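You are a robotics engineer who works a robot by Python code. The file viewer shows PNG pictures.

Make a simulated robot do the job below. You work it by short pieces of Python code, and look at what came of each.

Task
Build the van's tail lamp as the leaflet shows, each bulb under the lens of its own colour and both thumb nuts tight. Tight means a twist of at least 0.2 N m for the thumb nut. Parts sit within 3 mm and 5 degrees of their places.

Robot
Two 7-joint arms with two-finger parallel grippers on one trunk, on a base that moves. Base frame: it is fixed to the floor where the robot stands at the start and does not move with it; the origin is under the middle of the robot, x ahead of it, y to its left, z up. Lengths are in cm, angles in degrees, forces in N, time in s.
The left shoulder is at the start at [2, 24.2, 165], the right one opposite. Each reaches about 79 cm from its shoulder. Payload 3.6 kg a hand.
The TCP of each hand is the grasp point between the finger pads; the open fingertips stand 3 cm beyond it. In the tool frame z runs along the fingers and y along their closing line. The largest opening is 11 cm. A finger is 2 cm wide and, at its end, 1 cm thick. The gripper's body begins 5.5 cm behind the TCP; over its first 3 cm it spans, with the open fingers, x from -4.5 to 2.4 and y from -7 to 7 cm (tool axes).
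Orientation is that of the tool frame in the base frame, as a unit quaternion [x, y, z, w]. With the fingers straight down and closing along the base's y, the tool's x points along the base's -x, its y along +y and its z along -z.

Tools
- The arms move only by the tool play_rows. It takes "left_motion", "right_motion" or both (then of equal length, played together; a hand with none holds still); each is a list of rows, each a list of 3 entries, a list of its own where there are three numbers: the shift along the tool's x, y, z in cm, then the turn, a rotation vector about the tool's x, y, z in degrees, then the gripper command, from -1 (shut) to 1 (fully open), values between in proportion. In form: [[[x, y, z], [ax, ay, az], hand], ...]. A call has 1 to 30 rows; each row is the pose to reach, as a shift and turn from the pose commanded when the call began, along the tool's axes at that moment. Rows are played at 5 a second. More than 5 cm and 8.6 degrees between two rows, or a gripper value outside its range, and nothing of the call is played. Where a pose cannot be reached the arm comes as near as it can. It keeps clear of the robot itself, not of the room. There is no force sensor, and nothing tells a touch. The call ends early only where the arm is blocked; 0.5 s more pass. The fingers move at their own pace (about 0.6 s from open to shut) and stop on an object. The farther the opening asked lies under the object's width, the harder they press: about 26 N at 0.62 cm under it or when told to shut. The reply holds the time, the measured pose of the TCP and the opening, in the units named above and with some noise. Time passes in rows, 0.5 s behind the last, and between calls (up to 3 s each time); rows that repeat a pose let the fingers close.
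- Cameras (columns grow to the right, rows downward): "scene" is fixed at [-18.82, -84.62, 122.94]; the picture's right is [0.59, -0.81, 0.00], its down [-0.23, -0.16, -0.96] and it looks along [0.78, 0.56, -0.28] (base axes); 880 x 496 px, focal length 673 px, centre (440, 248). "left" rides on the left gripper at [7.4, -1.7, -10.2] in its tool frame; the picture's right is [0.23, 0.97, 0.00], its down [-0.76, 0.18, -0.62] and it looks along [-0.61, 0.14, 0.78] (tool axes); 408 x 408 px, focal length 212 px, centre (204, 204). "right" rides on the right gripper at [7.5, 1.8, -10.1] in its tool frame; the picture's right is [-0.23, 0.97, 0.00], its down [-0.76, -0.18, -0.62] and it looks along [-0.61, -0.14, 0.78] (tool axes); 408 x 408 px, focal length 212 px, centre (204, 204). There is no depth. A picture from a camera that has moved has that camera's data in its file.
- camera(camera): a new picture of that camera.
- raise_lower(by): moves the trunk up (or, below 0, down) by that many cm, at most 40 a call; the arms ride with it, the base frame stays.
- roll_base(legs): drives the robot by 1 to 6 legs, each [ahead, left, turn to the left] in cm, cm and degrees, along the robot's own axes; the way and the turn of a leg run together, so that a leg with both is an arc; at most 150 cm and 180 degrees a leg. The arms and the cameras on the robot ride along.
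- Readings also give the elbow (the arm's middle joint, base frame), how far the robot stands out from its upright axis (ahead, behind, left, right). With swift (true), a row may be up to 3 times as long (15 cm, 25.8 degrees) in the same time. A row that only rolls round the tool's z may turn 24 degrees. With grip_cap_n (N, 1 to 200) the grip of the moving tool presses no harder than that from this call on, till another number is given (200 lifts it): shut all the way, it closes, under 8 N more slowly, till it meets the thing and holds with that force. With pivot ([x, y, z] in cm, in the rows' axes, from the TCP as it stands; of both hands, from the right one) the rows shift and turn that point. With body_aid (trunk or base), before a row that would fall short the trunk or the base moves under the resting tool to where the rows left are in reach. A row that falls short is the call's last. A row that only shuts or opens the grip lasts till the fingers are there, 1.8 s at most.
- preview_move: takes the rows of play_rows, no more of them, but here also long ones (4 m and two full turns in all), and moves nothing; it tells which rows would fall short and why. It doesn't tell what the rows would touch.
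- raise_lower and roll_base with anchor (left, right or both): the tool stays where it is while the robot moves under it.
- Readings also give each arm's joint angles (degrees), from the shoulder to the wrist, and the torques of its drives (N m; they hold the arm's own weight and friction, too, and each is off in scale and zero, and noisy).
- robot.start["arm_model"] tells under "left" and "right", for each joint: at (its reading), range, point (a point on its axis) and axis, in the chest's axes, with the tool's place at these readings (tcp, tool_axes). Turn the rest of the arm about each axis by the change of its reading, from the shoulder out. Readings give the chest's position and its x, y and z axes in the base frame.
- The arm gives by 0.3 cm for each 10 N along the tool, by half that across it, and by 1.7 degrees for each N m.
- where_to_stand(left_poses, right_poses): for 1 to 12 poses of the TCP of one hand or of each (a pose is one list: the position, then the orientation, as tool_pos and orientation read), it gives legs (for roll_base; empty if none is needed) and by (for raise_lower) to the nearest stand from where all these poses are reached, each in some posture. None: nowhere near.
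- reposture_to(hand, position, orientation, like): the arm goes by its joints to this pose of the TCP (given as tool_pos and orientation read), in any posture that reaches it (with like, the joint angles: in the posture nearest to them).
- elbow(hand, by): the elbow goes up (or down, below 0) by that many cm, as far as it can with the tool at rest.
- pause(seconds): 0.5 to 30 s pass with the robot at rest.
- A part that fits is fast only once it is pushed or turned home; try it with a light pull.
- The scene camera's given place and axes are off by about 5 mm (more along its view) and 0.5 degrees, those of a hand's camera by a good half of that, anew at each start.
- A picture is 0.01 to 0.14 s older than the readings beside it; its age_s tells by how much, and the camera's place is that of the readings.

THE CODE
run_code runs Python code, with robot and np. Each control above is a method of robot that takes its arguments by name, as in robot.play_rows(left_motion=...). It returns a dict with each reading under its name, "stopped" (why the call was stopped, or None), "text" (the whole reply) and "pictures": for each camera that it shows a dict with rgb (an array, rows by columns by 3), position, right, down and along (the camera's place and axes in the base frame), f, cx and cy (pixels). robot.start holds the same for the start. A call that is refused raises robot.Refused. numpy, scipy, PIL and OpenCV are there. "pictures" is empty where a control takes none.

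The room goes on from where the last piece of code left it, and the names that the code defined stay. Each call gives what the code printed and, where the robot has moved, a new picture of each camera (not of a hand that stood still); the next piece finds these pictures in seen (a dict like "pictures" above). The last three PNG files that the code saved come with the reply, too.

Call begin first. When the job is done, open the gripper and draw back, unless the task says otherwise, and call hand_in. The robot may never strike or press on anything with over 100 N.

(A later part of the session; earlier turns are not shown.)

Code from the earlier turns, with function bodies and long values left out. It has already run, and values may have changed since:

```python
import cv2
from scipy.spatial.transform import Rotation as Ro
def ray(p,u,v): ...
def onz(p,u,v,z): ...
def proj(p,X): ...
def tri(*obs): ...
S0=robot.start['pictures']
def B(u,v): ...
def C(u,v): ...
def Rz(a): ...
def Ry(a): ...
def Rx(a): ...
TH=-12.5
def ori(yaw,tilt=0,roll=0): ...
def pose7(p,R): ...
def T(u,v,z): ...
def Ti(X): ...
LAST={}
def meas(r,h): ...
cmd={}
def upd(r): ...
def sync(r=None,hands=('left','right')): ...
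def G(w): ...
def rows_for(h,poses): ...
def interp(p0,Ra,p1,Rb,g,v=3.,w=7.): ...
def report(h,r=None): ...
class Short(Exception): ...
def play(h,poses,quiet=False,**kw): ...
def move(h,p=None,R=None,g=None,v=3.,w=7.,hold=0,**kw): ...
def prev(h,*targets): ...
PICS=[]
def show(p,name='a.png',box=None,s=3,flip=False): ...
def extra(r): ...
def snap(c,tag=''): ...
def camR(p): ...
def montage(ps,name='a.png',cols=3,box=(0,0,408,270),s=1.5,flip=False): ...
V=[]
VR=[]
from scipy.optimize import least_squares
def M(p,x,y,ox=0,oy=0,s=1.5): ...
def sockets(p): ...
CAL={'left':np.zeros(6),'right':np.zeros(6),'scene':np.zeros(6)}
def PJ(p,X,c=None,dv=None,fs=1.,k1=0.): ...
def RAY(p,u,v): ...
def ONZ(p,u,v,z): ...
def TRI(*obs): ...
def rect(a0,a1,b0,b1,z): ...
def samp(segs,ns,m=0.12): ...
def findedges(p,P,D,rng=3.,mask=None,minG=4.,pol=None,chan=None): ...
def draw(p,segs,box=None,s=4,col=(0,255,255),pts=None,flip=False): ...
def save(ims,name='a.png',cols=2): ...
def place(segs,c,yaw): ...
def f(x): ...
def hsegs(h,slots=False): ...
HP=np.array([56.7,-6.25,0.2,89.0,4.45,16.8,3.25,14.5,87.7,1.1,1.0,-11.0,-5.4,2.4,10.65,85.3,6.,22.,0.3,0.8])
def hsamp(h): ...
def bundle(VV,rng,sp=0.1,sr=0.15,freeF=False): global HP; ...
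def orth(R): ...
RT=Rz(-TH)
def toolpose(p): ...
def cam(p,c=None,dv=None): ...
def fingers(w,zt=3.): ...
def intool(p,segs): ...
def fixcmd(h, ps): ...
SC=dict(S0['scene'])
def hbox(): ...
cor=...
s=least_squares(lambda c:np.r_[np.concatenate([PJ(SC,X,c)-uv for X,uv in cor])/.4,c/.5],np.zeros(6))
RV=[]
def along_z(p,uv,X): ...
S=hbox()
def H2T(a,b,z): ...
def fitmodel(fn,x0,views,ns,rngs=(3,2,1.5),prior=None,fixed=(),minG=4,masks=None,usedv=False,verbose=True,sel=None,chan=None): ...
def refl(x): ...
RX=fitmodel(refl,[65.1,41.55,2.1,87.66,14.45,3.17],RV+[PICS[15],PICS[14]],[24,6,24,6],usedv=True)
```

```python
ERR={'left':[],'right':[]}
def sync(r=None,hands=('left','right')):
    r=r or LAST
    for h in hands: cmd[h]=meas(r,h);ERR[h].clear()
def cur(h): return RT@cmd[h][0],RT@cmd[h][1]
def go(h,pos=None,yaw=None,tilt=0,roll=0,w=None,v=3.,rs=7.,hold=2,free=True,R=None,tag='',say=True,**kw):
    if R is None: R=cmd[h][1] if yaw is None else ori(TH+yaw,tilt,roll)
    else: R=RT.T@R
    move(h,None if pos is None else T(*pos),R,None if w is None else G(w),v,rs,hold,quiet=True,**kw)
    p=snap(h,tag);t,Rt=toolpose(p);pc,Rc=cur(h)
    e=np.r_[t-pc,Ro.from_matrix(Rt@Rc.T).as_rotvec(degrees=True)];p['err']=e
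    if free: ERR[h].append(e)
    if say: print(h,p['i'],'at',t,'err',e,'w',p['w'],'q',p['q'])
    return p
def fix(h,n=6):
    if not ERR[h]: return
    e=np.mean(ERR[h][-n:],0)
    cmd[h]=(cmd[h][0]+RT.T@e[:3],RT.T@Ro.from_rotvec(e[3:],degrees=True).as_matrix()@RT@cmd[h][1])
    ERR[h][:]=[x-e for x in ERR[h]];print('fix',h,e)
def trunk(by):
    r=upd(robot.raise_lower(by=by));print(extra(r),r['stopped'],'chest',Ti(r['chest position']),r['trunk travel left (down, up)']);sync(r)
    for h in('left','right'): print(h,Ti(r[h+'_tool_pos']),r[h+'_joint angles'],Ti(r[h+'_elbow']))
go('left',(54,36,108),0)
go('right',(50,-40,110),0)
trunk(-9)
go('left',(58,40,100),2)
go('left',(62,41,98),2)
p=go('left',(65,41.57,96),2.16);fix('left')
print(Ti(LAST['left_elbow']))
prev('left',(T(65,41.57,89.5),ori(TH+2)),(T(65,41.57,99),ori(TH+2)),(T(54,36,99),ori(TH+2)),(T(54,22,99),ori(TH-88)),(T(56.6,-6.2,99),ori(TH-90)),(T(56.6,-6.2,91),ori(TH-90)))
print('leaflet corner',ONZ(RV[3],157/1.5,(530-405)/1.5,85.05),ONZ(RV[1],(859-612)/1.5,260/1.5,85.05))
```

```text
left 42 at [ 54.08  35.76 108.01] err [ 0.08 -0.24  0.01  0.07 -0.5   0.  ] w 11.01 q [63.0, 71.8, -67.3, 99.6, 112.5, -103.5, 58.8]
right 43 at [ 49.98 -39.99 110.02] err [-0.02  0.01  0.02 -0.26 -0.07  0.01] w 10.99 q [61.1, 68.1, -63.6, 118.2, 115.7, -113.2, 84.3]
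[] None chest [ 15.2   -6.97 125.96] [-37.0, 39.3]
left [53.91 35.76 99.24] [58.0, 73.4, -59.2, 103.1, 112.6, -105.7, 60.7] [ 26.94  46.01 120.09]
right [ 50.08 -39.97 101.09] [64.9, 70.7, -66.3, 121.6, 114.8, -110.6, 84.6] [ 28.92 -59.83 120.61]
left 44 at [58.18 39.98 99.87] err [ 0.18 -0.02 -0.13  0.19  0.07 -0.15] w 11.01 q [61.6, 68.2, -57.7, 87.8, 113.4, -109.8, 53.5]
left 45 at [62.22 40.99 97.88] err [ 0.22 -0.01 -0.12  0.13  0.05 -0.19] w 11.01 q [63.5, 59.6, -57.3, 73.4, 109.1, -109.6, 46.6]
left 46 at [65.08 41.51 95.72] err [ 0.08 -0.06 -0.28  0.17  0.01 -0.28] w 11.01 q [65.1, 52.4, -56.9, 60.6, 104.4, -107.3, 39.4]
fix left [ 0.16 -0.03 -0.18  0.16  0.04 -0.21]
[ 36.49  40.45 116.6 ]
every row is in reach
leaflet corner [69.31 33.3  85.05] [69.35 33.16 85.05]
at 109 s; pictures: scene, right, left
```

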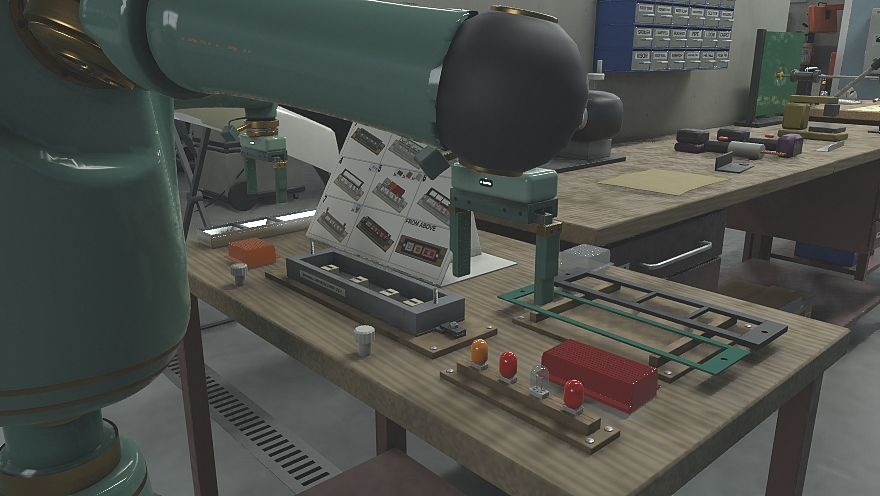

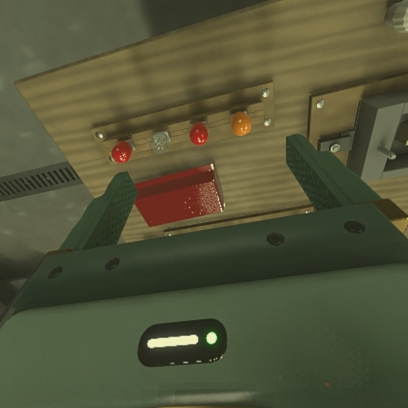

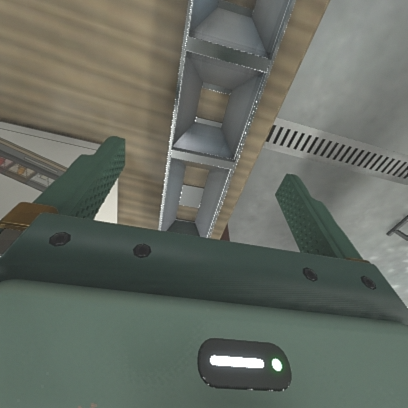

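```python
pA=p
for y in (158,186,198,285,296): print(ONZ(RV[0],282/1.5,y/1.5,87.65))
def refl2(x):
    u,v,yaw,z,L,W,d1,d2,d3,d4=x
    S=rect(-L,L,-W,W,z)+[((d,-2.6,z),(d,2.6,z)) for d in(d1,d2,d3,d4)]
    return place(S,np.array([u,v,0]),yaw)
RX2=fitmodel(refl2,list(RX)+[-6.75,-5.95,1.2,2.0],RV+[PICS[15],PICS[14],PICS[44],PICS[45],PICS[46]],[24,6,24,6,6,6,6,6],usedv=True)
p=go('left',(RX2[0],RX2[1],93),RX2[2],w=9)
save([draw(q,refl2(RX2),s=2.4) for q in (RV[0],RV[2],pA,p)])
```

```text
[56.31 40.81 87.65]
[57.99 41.12 87.65]
[58.77 41.26 87.65]
[65.74 42.54 87.65]
[66.83 42.74 87.65]
fit [65.   41.57  2.21 87.74 14.39  3.26 -6.74 -5.9   1.29  2.3 ] n 586 med px 0.19
left 47 at [65.   41.65 92.92] err [ 0.01  0.07 -0.08 -0.11 -0.33  0.19] w 8.98 q [62.4, 51.1, -56.5, 58.0, 101.4, -102.3, 36.1]
at 110 s; pictures: scene, left, a.png
```

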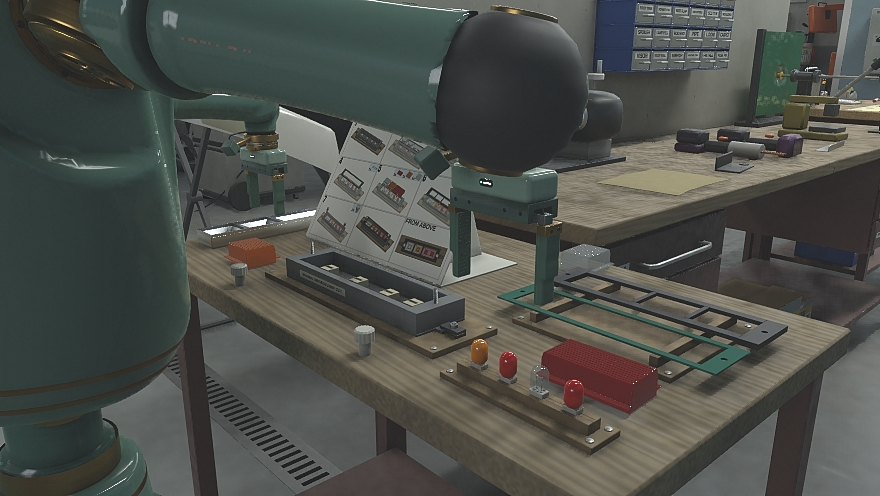

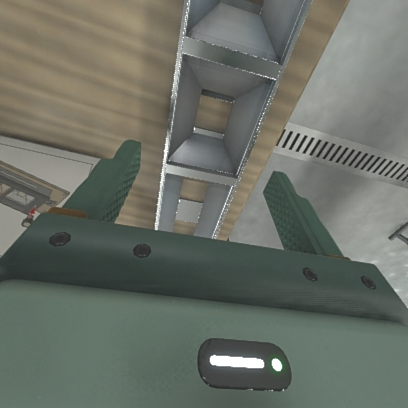

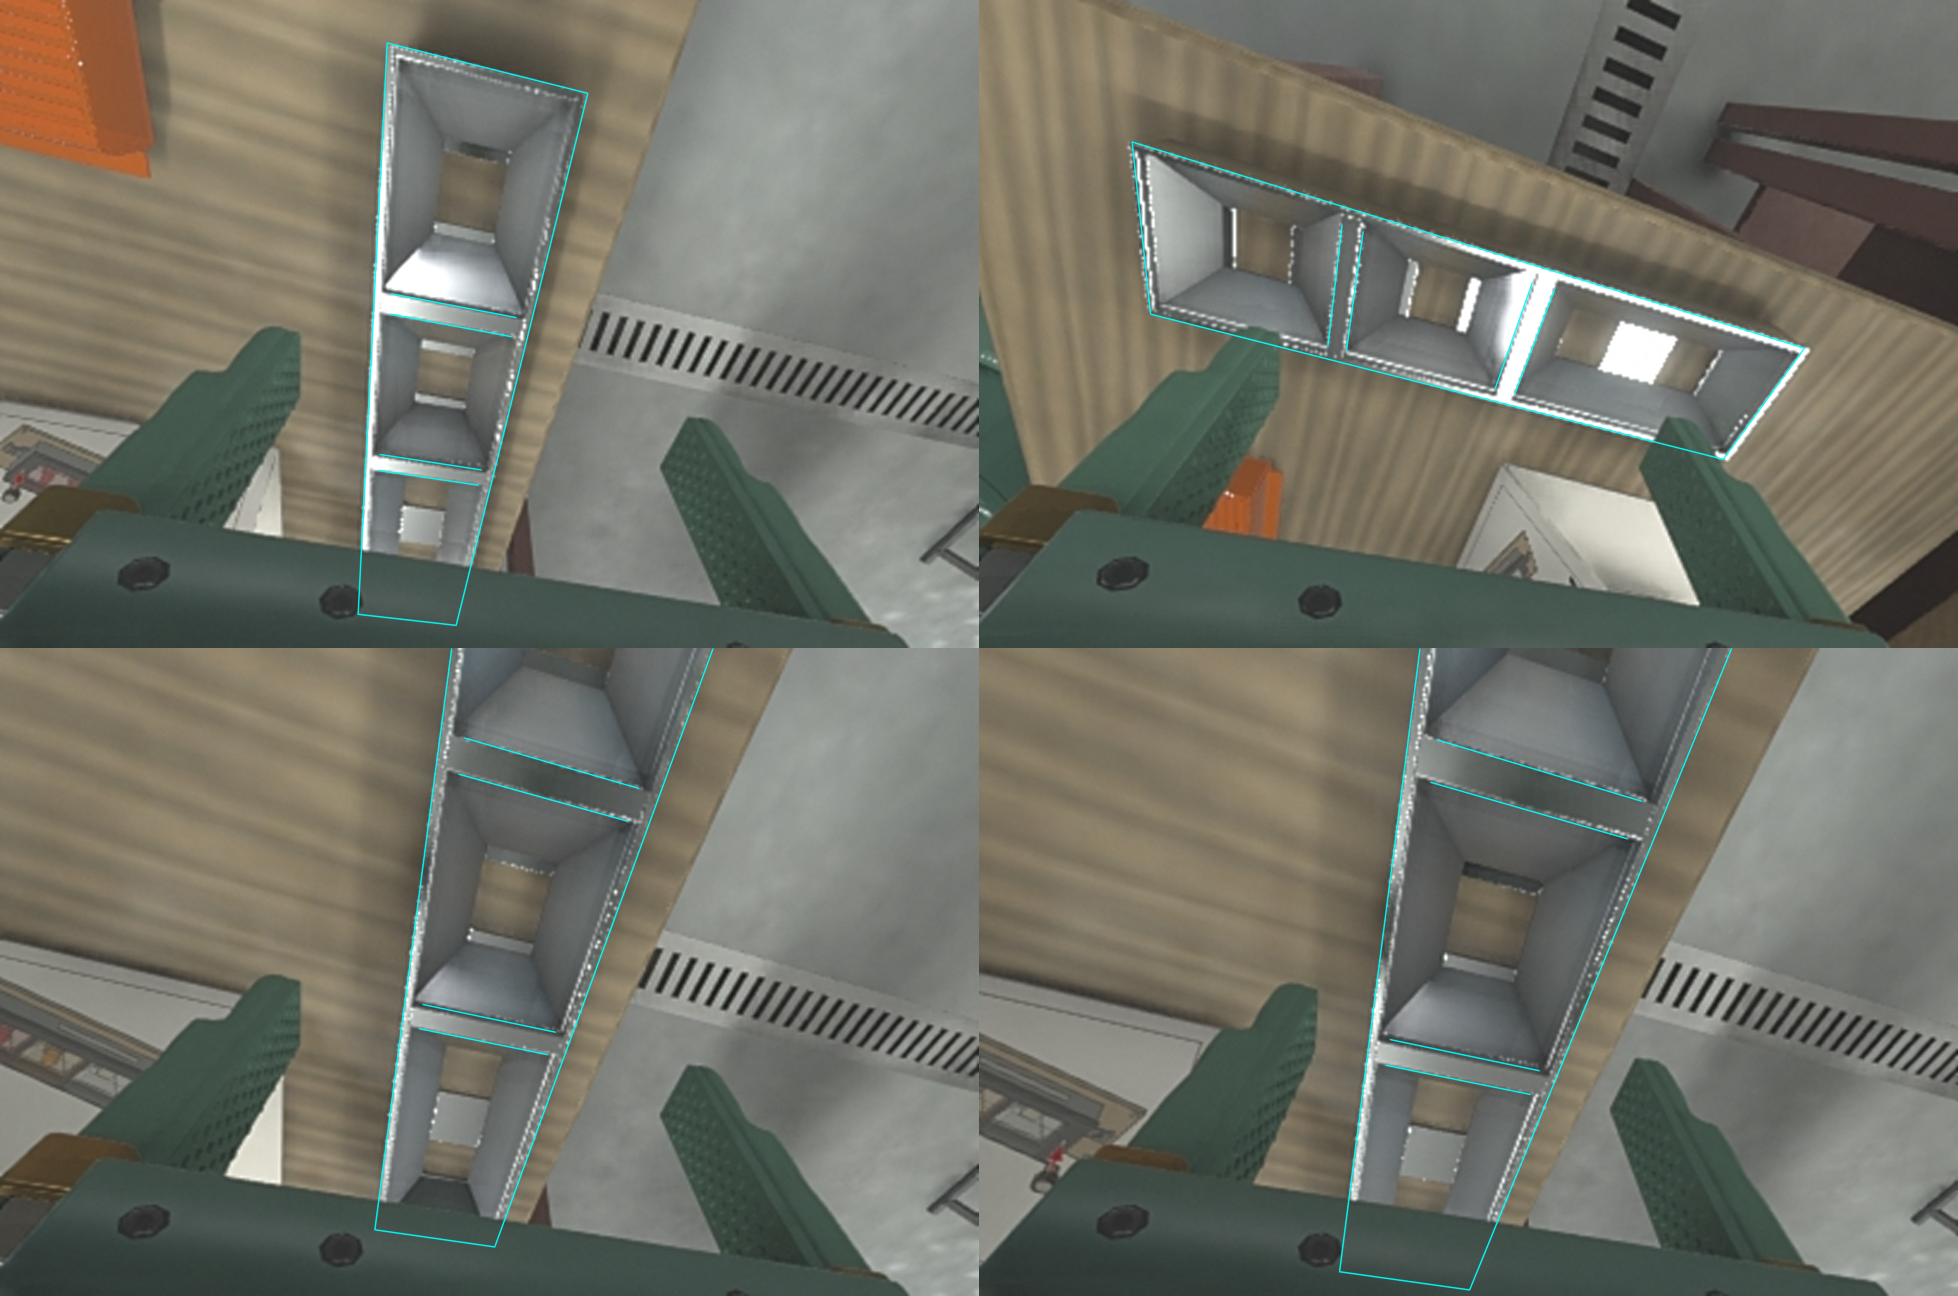

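```python
p0=go('left',(RX2[0],RX2[1],89.8),RX2[2],v=1.5)
p1=go('left',w=0,hold=6,free=False,grip_cap_n=20)
p2=go('left',(RX2[0],RX2[1],91.8),v=0.7,free=False)
s2=snap('scene')
save([draw(q,refl2(RX2),s=2.4) for q in (p0,p1,p2)]+[draw(s2,refl2(RX2),(190,170,330,260),7)])
```

```text
left 48 at [64.98 41.68 89.87] err [-0.02  0.11  0.07 -0.1  -0.29  0.11] w 8.98 q [60.1, 48.7, -56.3, 53.7, 98.3, -97.3, 32.0]
left 49 at [65.01 41.6  89.82] err [ 0.01  0.03  0.02 -0.01 -0.2   0.14] w 6.44 q [60.1, 48.6, -56.3, 53.9, 98.3, -97.5, 32.2]
left 50 at [65.09 41.58 91.68] err [ 0.09  0.01 -0.12 -0.21 -0.01  0.22] w 2.4 q [61.4, 50.1, -56.1, 56.5, 100.2, -100.9, 34.8]
at 116 s; pictures: scene, left, a.png
```

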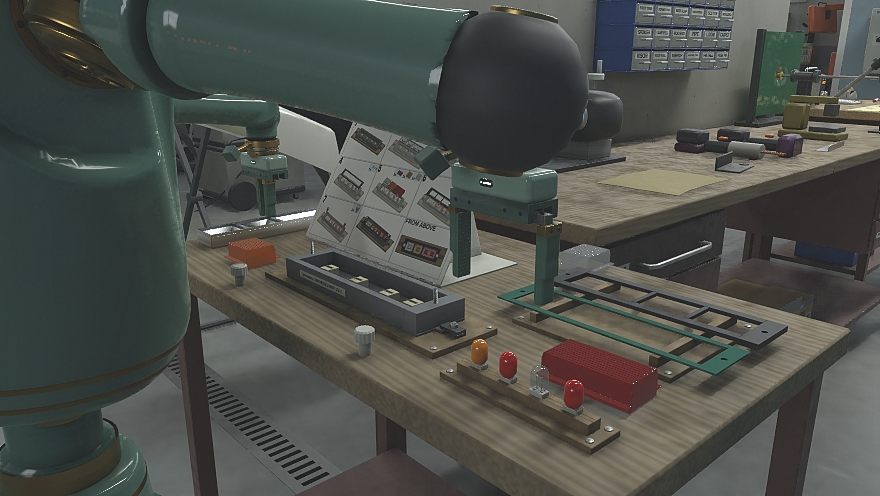

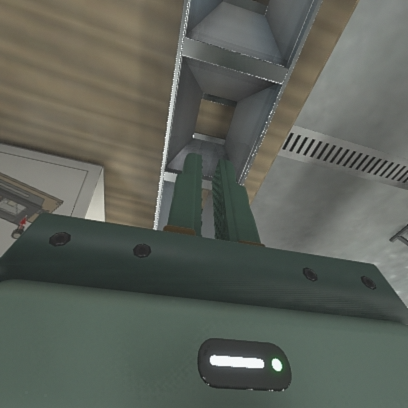

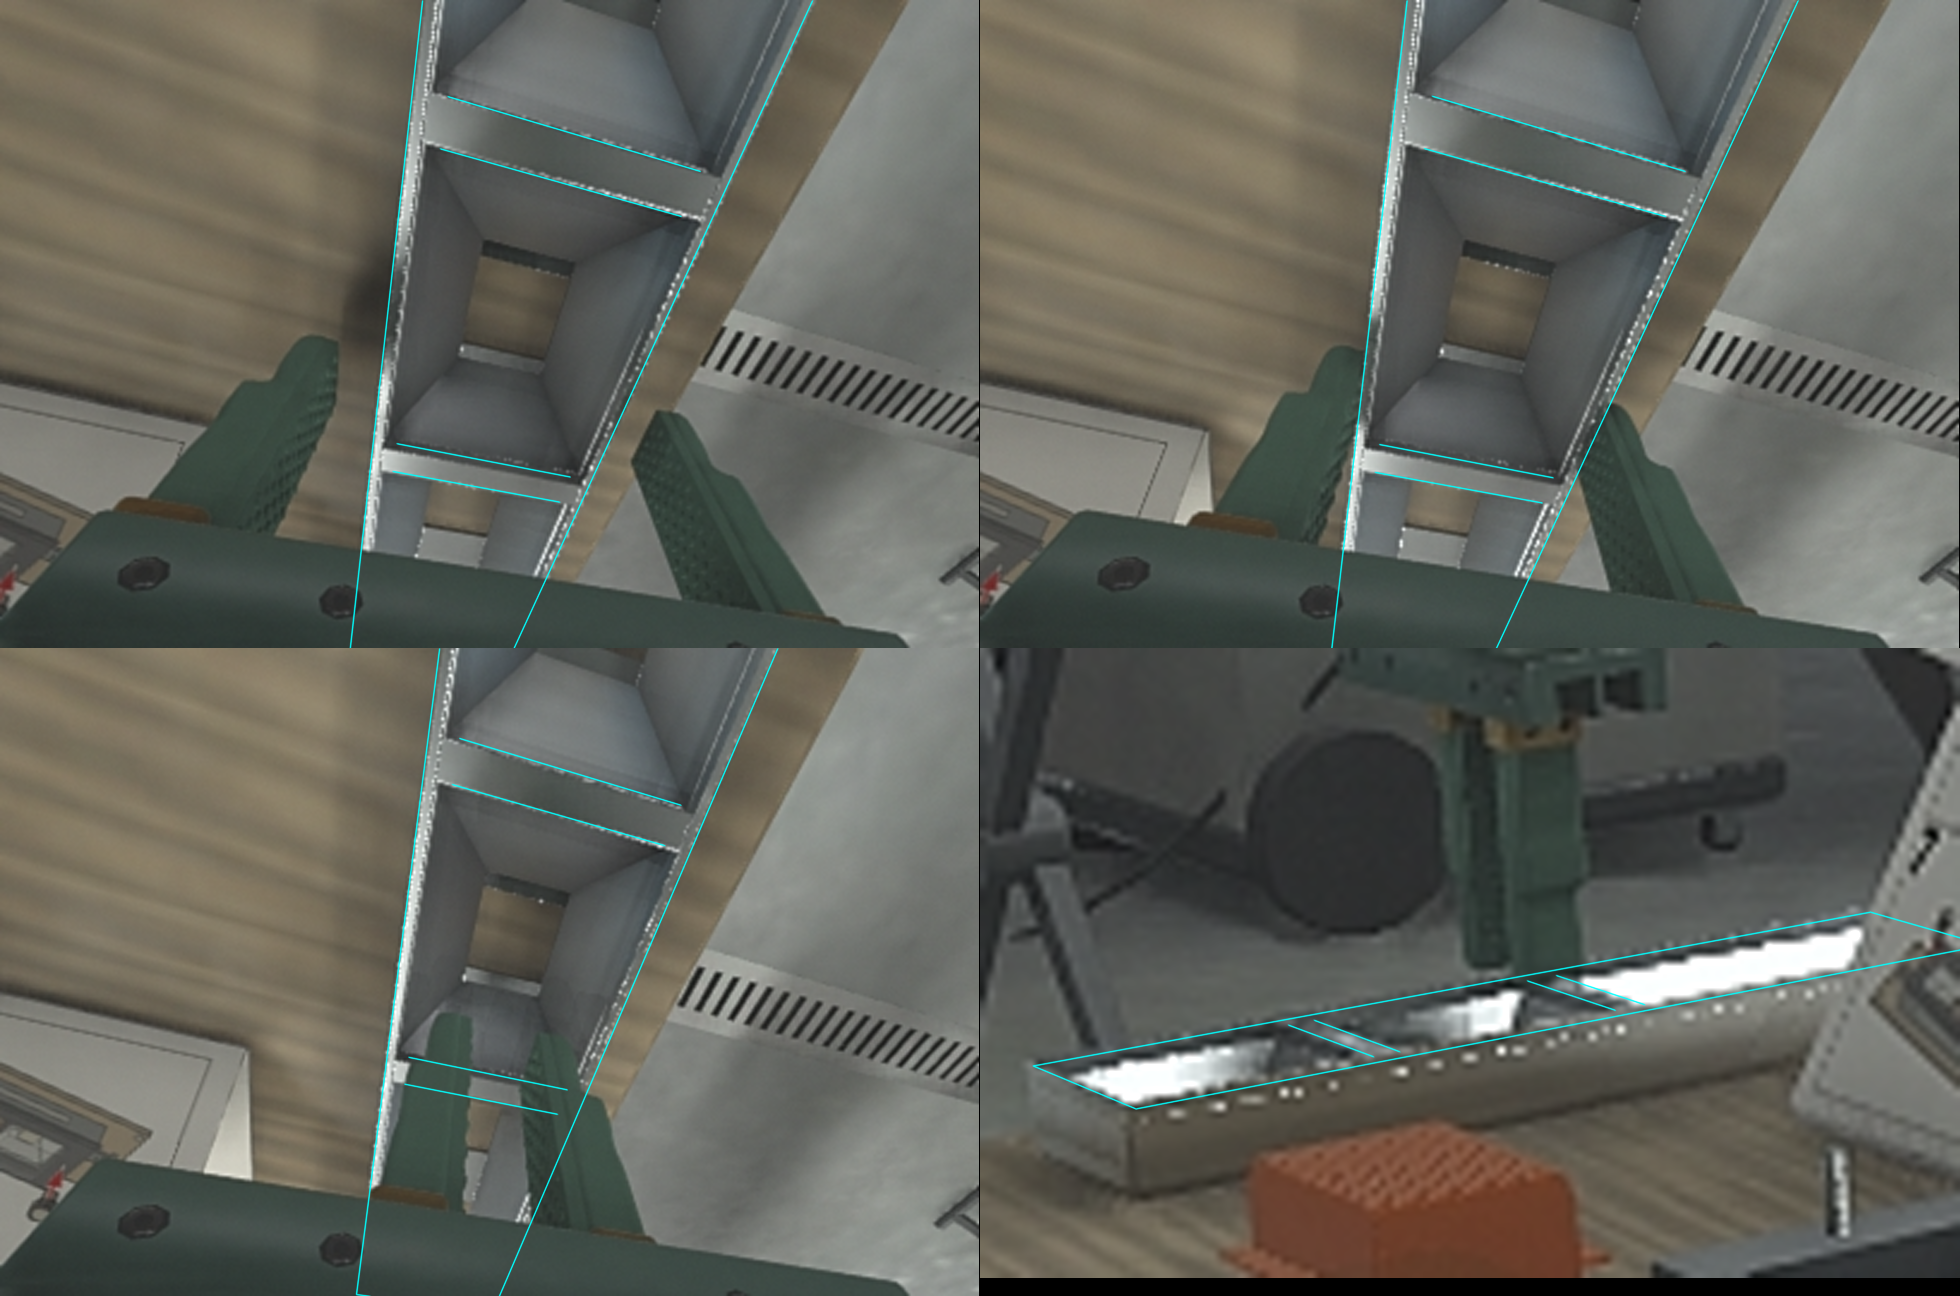

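```python
p=go('left',(RX2[0],RX2[1],94),w=9,hold=4)
for i in range(4):
    r=upd(robot.play_rows(left_motion=[[[0,0,0],[0,0,0],-1.0]],grip_cap_n=20));print(r['clock'],r['left_gripper_width'],extra(r))
p=go('left',w=9,hold=4)
x=fitmodel(refl2,RX2,[p],[24,6,24,6,6,6,6,6],fixed=range(3,10))
x=fitmodel(refl2,RX2,[PICS[47]],[24,6,24,6,6,6,6,6],fixed=range(3,10))
x=fitmodel(refl2,RX2,[PICS[49]],[24,6,24,6,6,6,6,6],fixed=range(3,10))
save([draw(q,intool(q,fingers(q['w'])),(110,120,300,250),5) for q in (PICS[48],PICS[49])],'a.png')
save([draw(q,[],(110,120,300,250),5) for q in (PICS[48],PICS[49])],'b.png')
```

```text
left 52 at [64.98 41.54 93.94] err [-0.01 -0.04 -0.06 -0.01 -0.05  0.22] w 8.98 q [62.9, 51.5, -55.9, 59.2, 102.4, -104.6, 37.8]
120.3 0.01 []
120.6 0.01 []
120.9 0.01 []
121.2 0.01 []
left 53 at [65.03 41.53 93.9 ] err [ 0.04 -0.05 -0.1  -0.06 -0.26  0.16] w 9.01 q [62.8, 51.6, -55.7, 59.3, 102.2, -104.3, 37.6]
fit [65.01 41.54  1.97 87.74 14.39  3.26 -6.74 -5.9   1.29  2.3 ] n 61 med px 0.19
fit [64.96 41.58  2.27 87.74 14.39  3.26 -6.74 -5.9   1.29  2.3 ] n 56 med px 0.19
fit [65.01 41.56  2.34 87.74 14.39  3.26 -6.74 -5.9   1.29  2.3 ] n 44 med px 0.18
at 123 s; pictures: scene, left, a.png, b.png
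```

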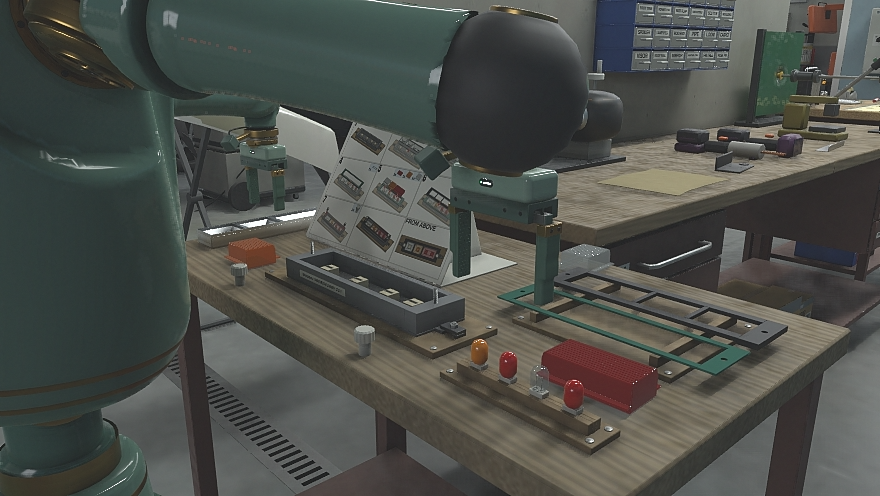

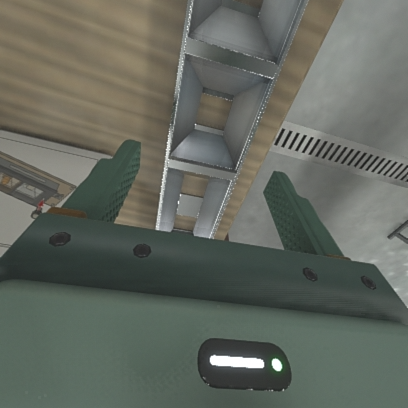

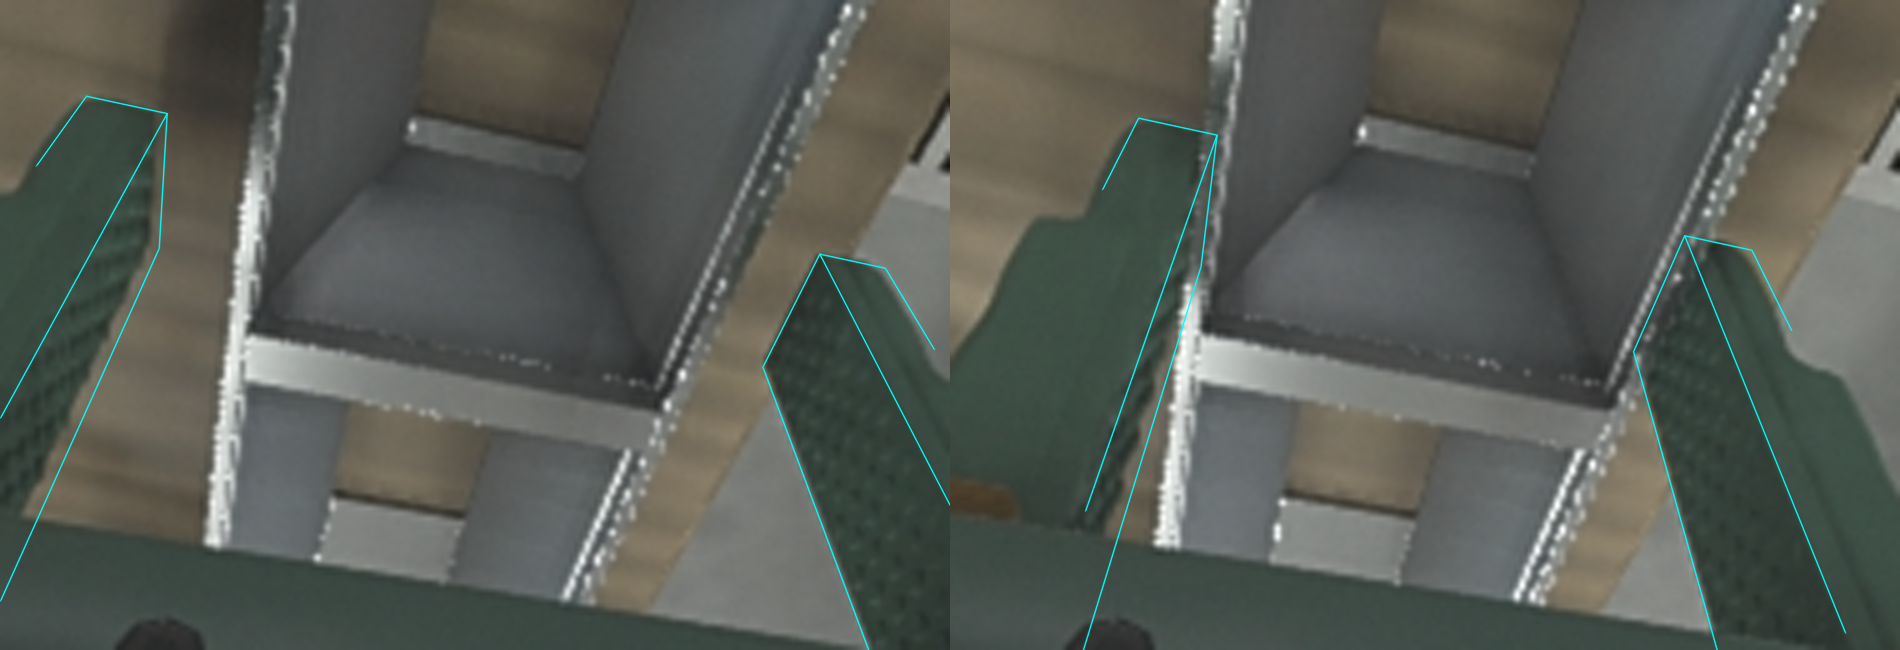

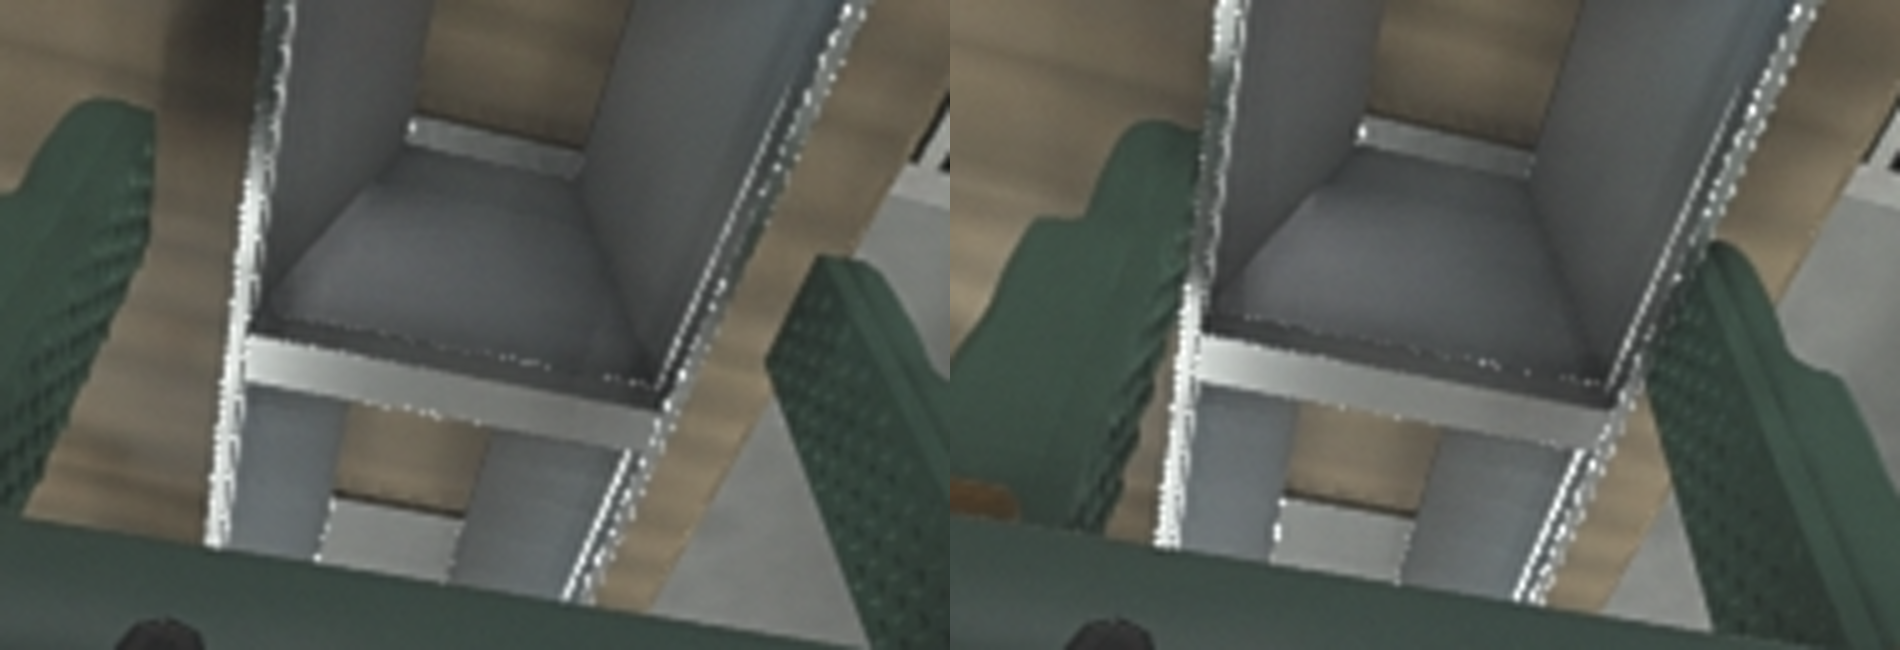

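```python
p0=go('left',(65.0,41.55,89.1),2.05,v=1.5)
p1=go('left',w=0,hold=3,free=False,grip_cap_n=20)
def inhand_diff(a,b,box=(150,20,300,150)):
    A=cv2.cvtColor(a['rgb'],cv2.COLOR_RGB2GRAY).astype(np.float32);Bq=cv2.cvtColor(b['rgb'],cv2.COLOR_RGB2GRAY).astype(np.float32)
    return cv2.phaseCorrelate(A[box[1]:box[3],box[0]:box[2]],Bq[box[1]:box[3],box[0]:box[2]])
p2=go('left',(65.0,41.55,89.55),v=0.2,free=False)
print(inhand_diff(p1,p2))
r=upd(robot.pause(seconds=2));p3=snap('left');print(p3['w'],inhand_diff(p1,p3))
s2=snap('scene')
save([draw(q,refl2(RX2),s=2.4) for q in (p1,p2,p3)]+[draw(s2,refl2(RX2),(190,170,330,260),7)])
```

```text
left 54 at [64.93 41.45 89.08] err [-0.07 -0.1  -0.02 -0.2  -0.23  0.4 ] w 9.01 q [59.3, 48.0, -55.6, 53.1, 97.3, -96.7, 31.5]
left 55 at [65.02 41.57 89.14] err [ 0.02  0.02  0.04 -0.19 -0.13  0.45] w 6.42 q [59.4, 47.8, -55.5, 52.5, 97.3, -96.8, 31.3]
left 56 at [64.95 41.61 89.66] err [-0.05  0.06  0.11 -0.08 -0.15  0.46] w 6.42 q [59.6, 48.4, -55.5, 53.7, 97.8, -97.7, 32.2]
((0.008086973296556721, 0.45655549009809704), 0.918788582507475)
6.42 ((0.0075522149944333705, 0.5224312329190326), 0.931930217884205)
at 130 s; pictures: scene, left, a.png
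```

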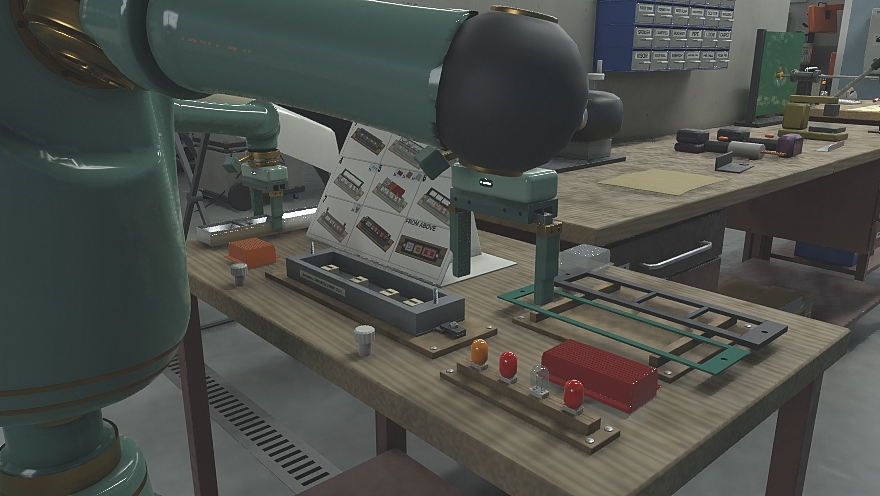

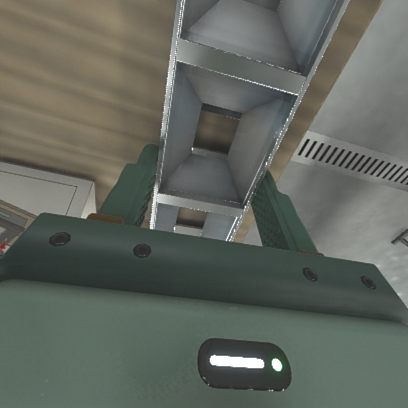

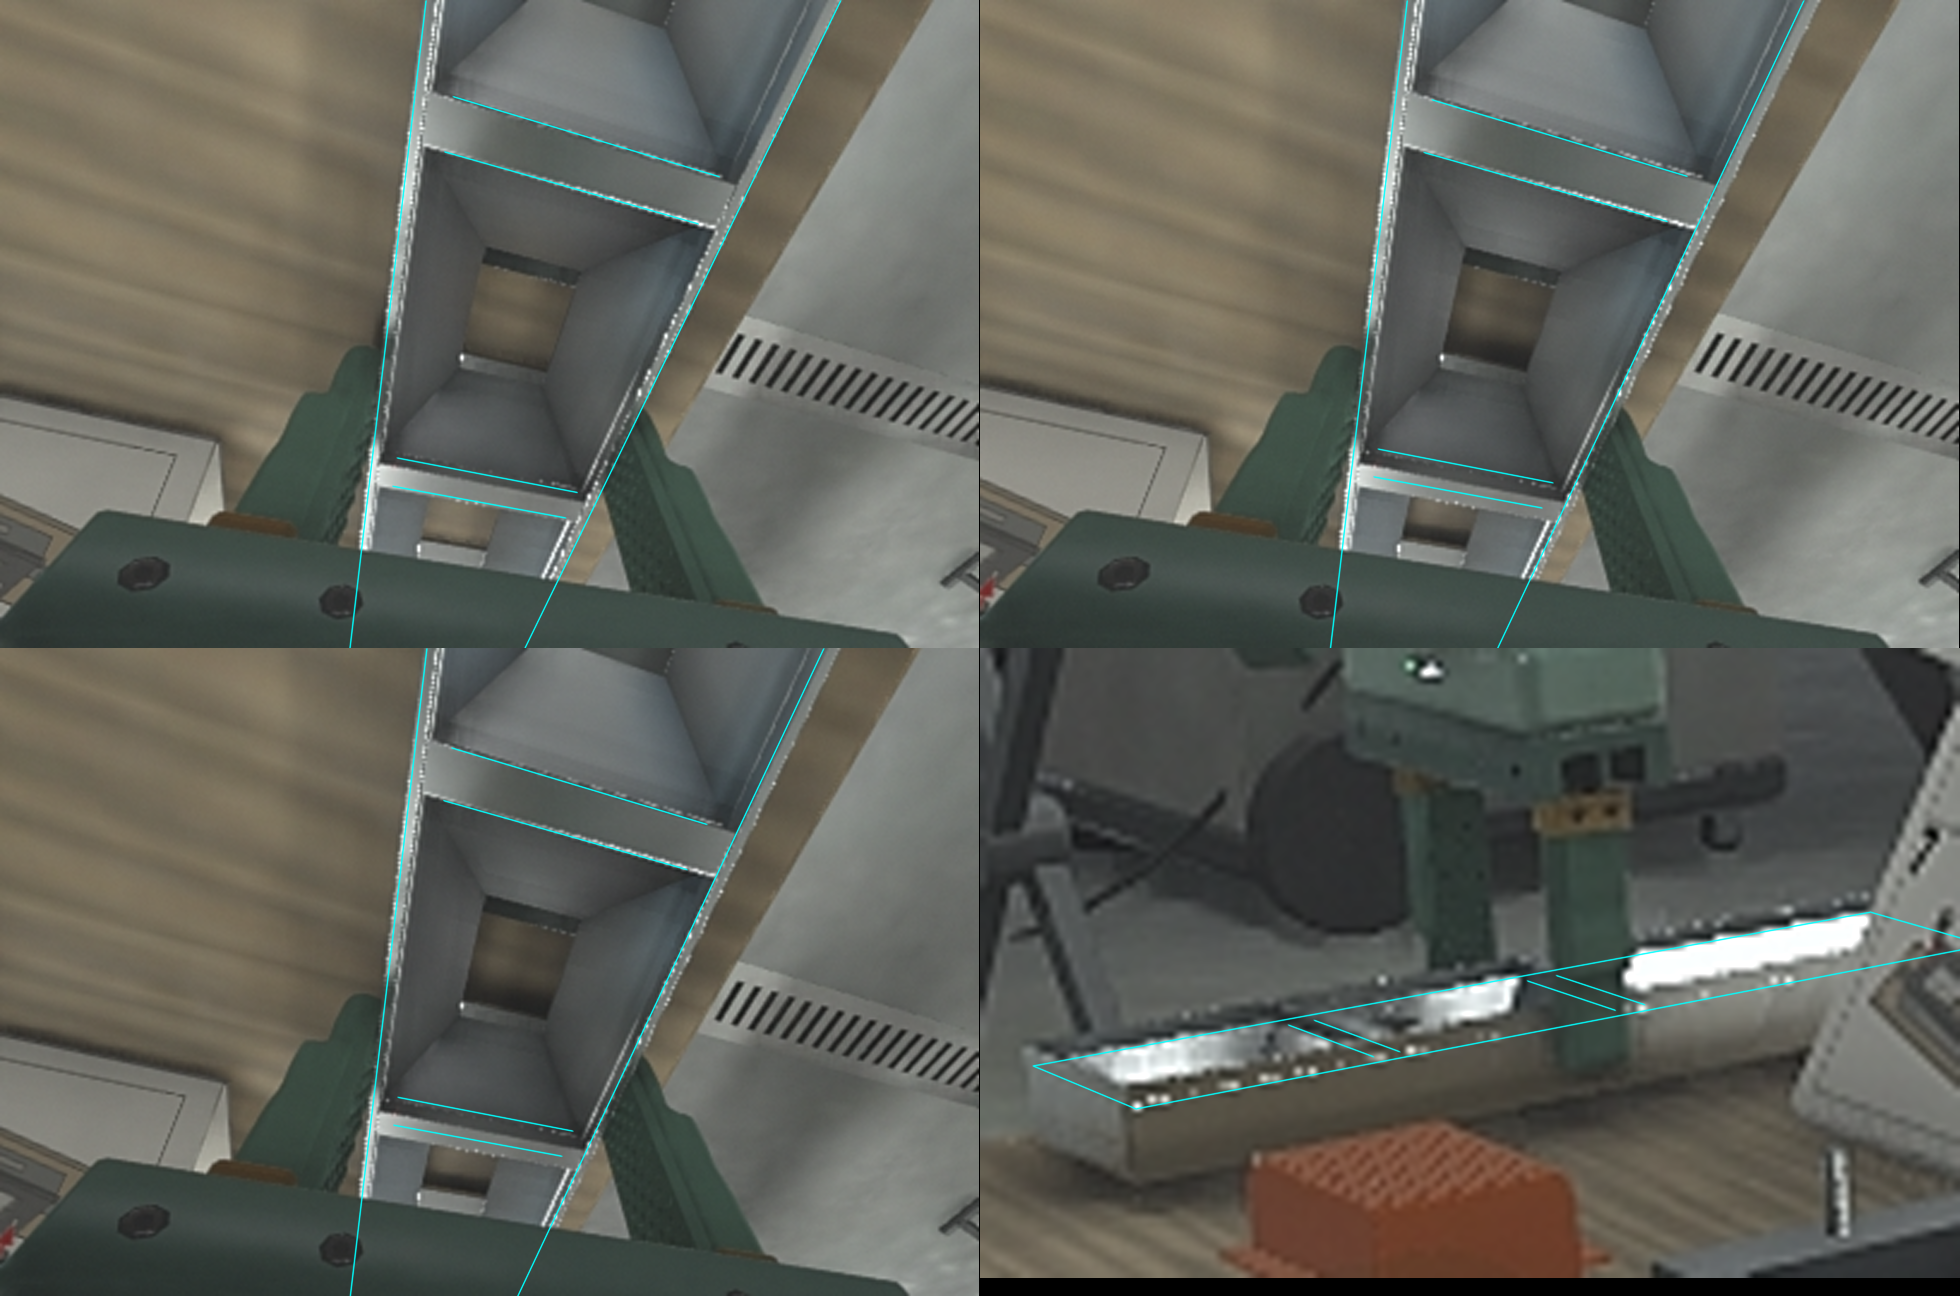

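```python
pa=go('left',(65.0,41.55,93),v=1,free=False);print(inhand_diff(p3,pa))
pa=go('left',(63.0,41.55,98),v=1.5);print(inhand_diff(p3,pa))
if pa['w']>6.3:
    pa=go('left',(53.5,38,98.5),v=2);print(inhand_diff(p3,pa))
if pa['w']>6.3:
    pa=go('left',(53.5,26,98.5),-90,v=2,rs=5);print(inhand_diff(p3,pa))
```

```text
left 59 at [65.03 41.59 93.  ] err [ 0.03  0.04  0.   -0.08 -0.13  0.4 ] w 6.42 q [61.8, 50.9, -55.1, 58.3, 101.1, -103.4, 36.7]
((-0.04452751456388171, 0.499420824102458), 0.6783202218891662)
left 60 at [63.03 41.61 98.08] err [ 0.03  0.06  0.08 -0.21 -0.15  0.4 ] w 6.42 q [63.4, 58.0, -54.9, 70.2, 108.4, -111.0, 45.5]
((-0.08307205806227103, 0.47616136801809716), 0.6215201285091447)
left 61 at [53.5  38.02 98.6 ] err [ 0.    0.02  0.1  -0.12 -0.19  0.44] w 6.42 q [53.7, 75.7, -55.8, 101.6, 111.8, -103.3, 58.2]
((-0.05066227304570248, 0.5736157222762586), 0.6087533830242392)
left 62 at [53.61 25.87 98.45] err [ 0.11 -0.13 -0.05  0.1  -0.12  0.37] w 6.42 q [54.1, 62.7, -54.7, 112.7, 111.3, -115.9, -7.2]
((0.4897035583779257, -0.22566361900801724), 0.2638867407904731)
at 139 s; pictures: scene, left
```

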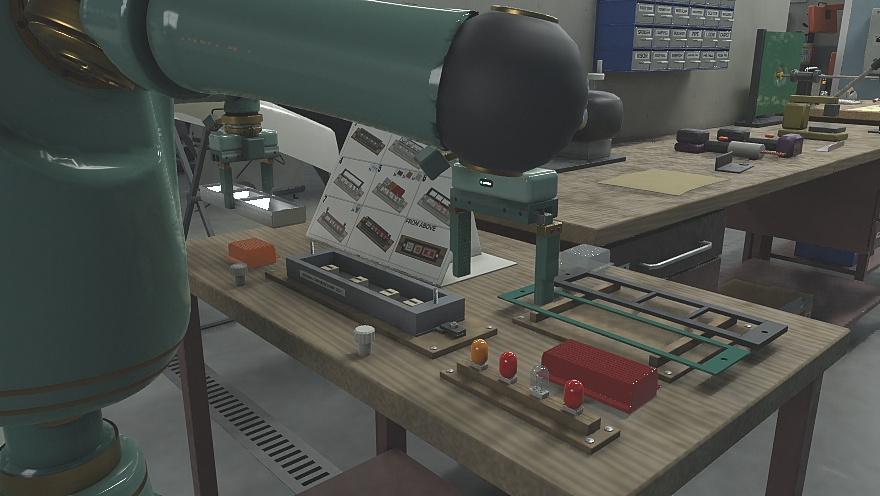

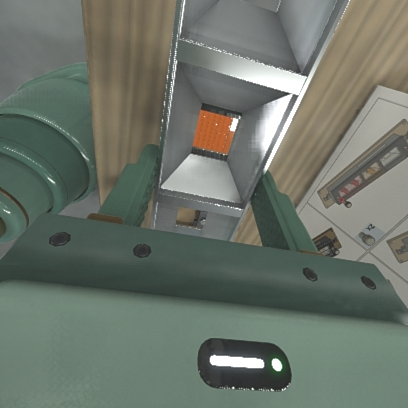

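```python
fix('left',4)
pL=go('left',(HP[0],HP[1],97.2),-90+HP[2],v=2.5)
pL=go('left',(HP[0],HP[1],95.0),-90+HP[2],v=1)
pR=go('right',(54,-33,101),60)
pS=snap('scene')
def Rfull(yaw,pitch=0,roll=0): return Rz(yaw)@Ry(pitch)@Rx(roll)
def refl3(x,H=2.62):
    u,v,z,yaw,pitch,roll=x
    L,W,d1,d2,d3,d4=RX2[4:]
    S=rect(-L,L,-W,W,0)+[((d,-2.6,0),(d,2.6,0)) for d in(d1,d2,d3,d4)]+rect(-L,L,-W,W,-H)
    R=Rfull(yaw,pitch,roll);c=np.array([u,v,z])
    return [(R@np.array(a,float)+c,R@np.array(b,float)+c) for a,b in S]
t,Rt=toolpose(pL)
X0=np.array([t[0],t[1],t[2]-1.42,-90+HP[2],0,0])
save([draw(pL,refl3(X0)[:8]+hsegs(HP)[:8],s=2.4),draw(pR,refl3(X0)+hsegs(HP)[:8],s=2.4)])
save(draw(pS,refl3(X0),(270,200,490,345),8),'b.png')
```

```text
fix left [ 0.02 -0.04  0.03 -0.11 -0.17  0.4 ]
left 63 at [56.61 -6.29 97.15] err [ 0.02 -0.09 -0.05 -0.02 -0.1  -0.29] w 6.42 q [70.1, 11.3, -75.0, 90.1, 107.4, -122.6, 26.1]
left 64 at [56.63 -6.22 95.04] err [ 0.04 -0.02  0.04 -0.01 -0.12 -0.23] w 6.42 q [67.4, 11.1, -75.0, 88.7, 103.3, -120.5, 23.4]
right 65 at [ 53.74 -33.06 100.93] err [-0.26 -0.06 -0.07  0.1   0.09  0.18] w 10.99 q [66.0, 54.9, -64.6, 115.3, 116.8, -120.5, 36.8]
at 145 s; pictures: scene, right, left, a.png, b.png
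```

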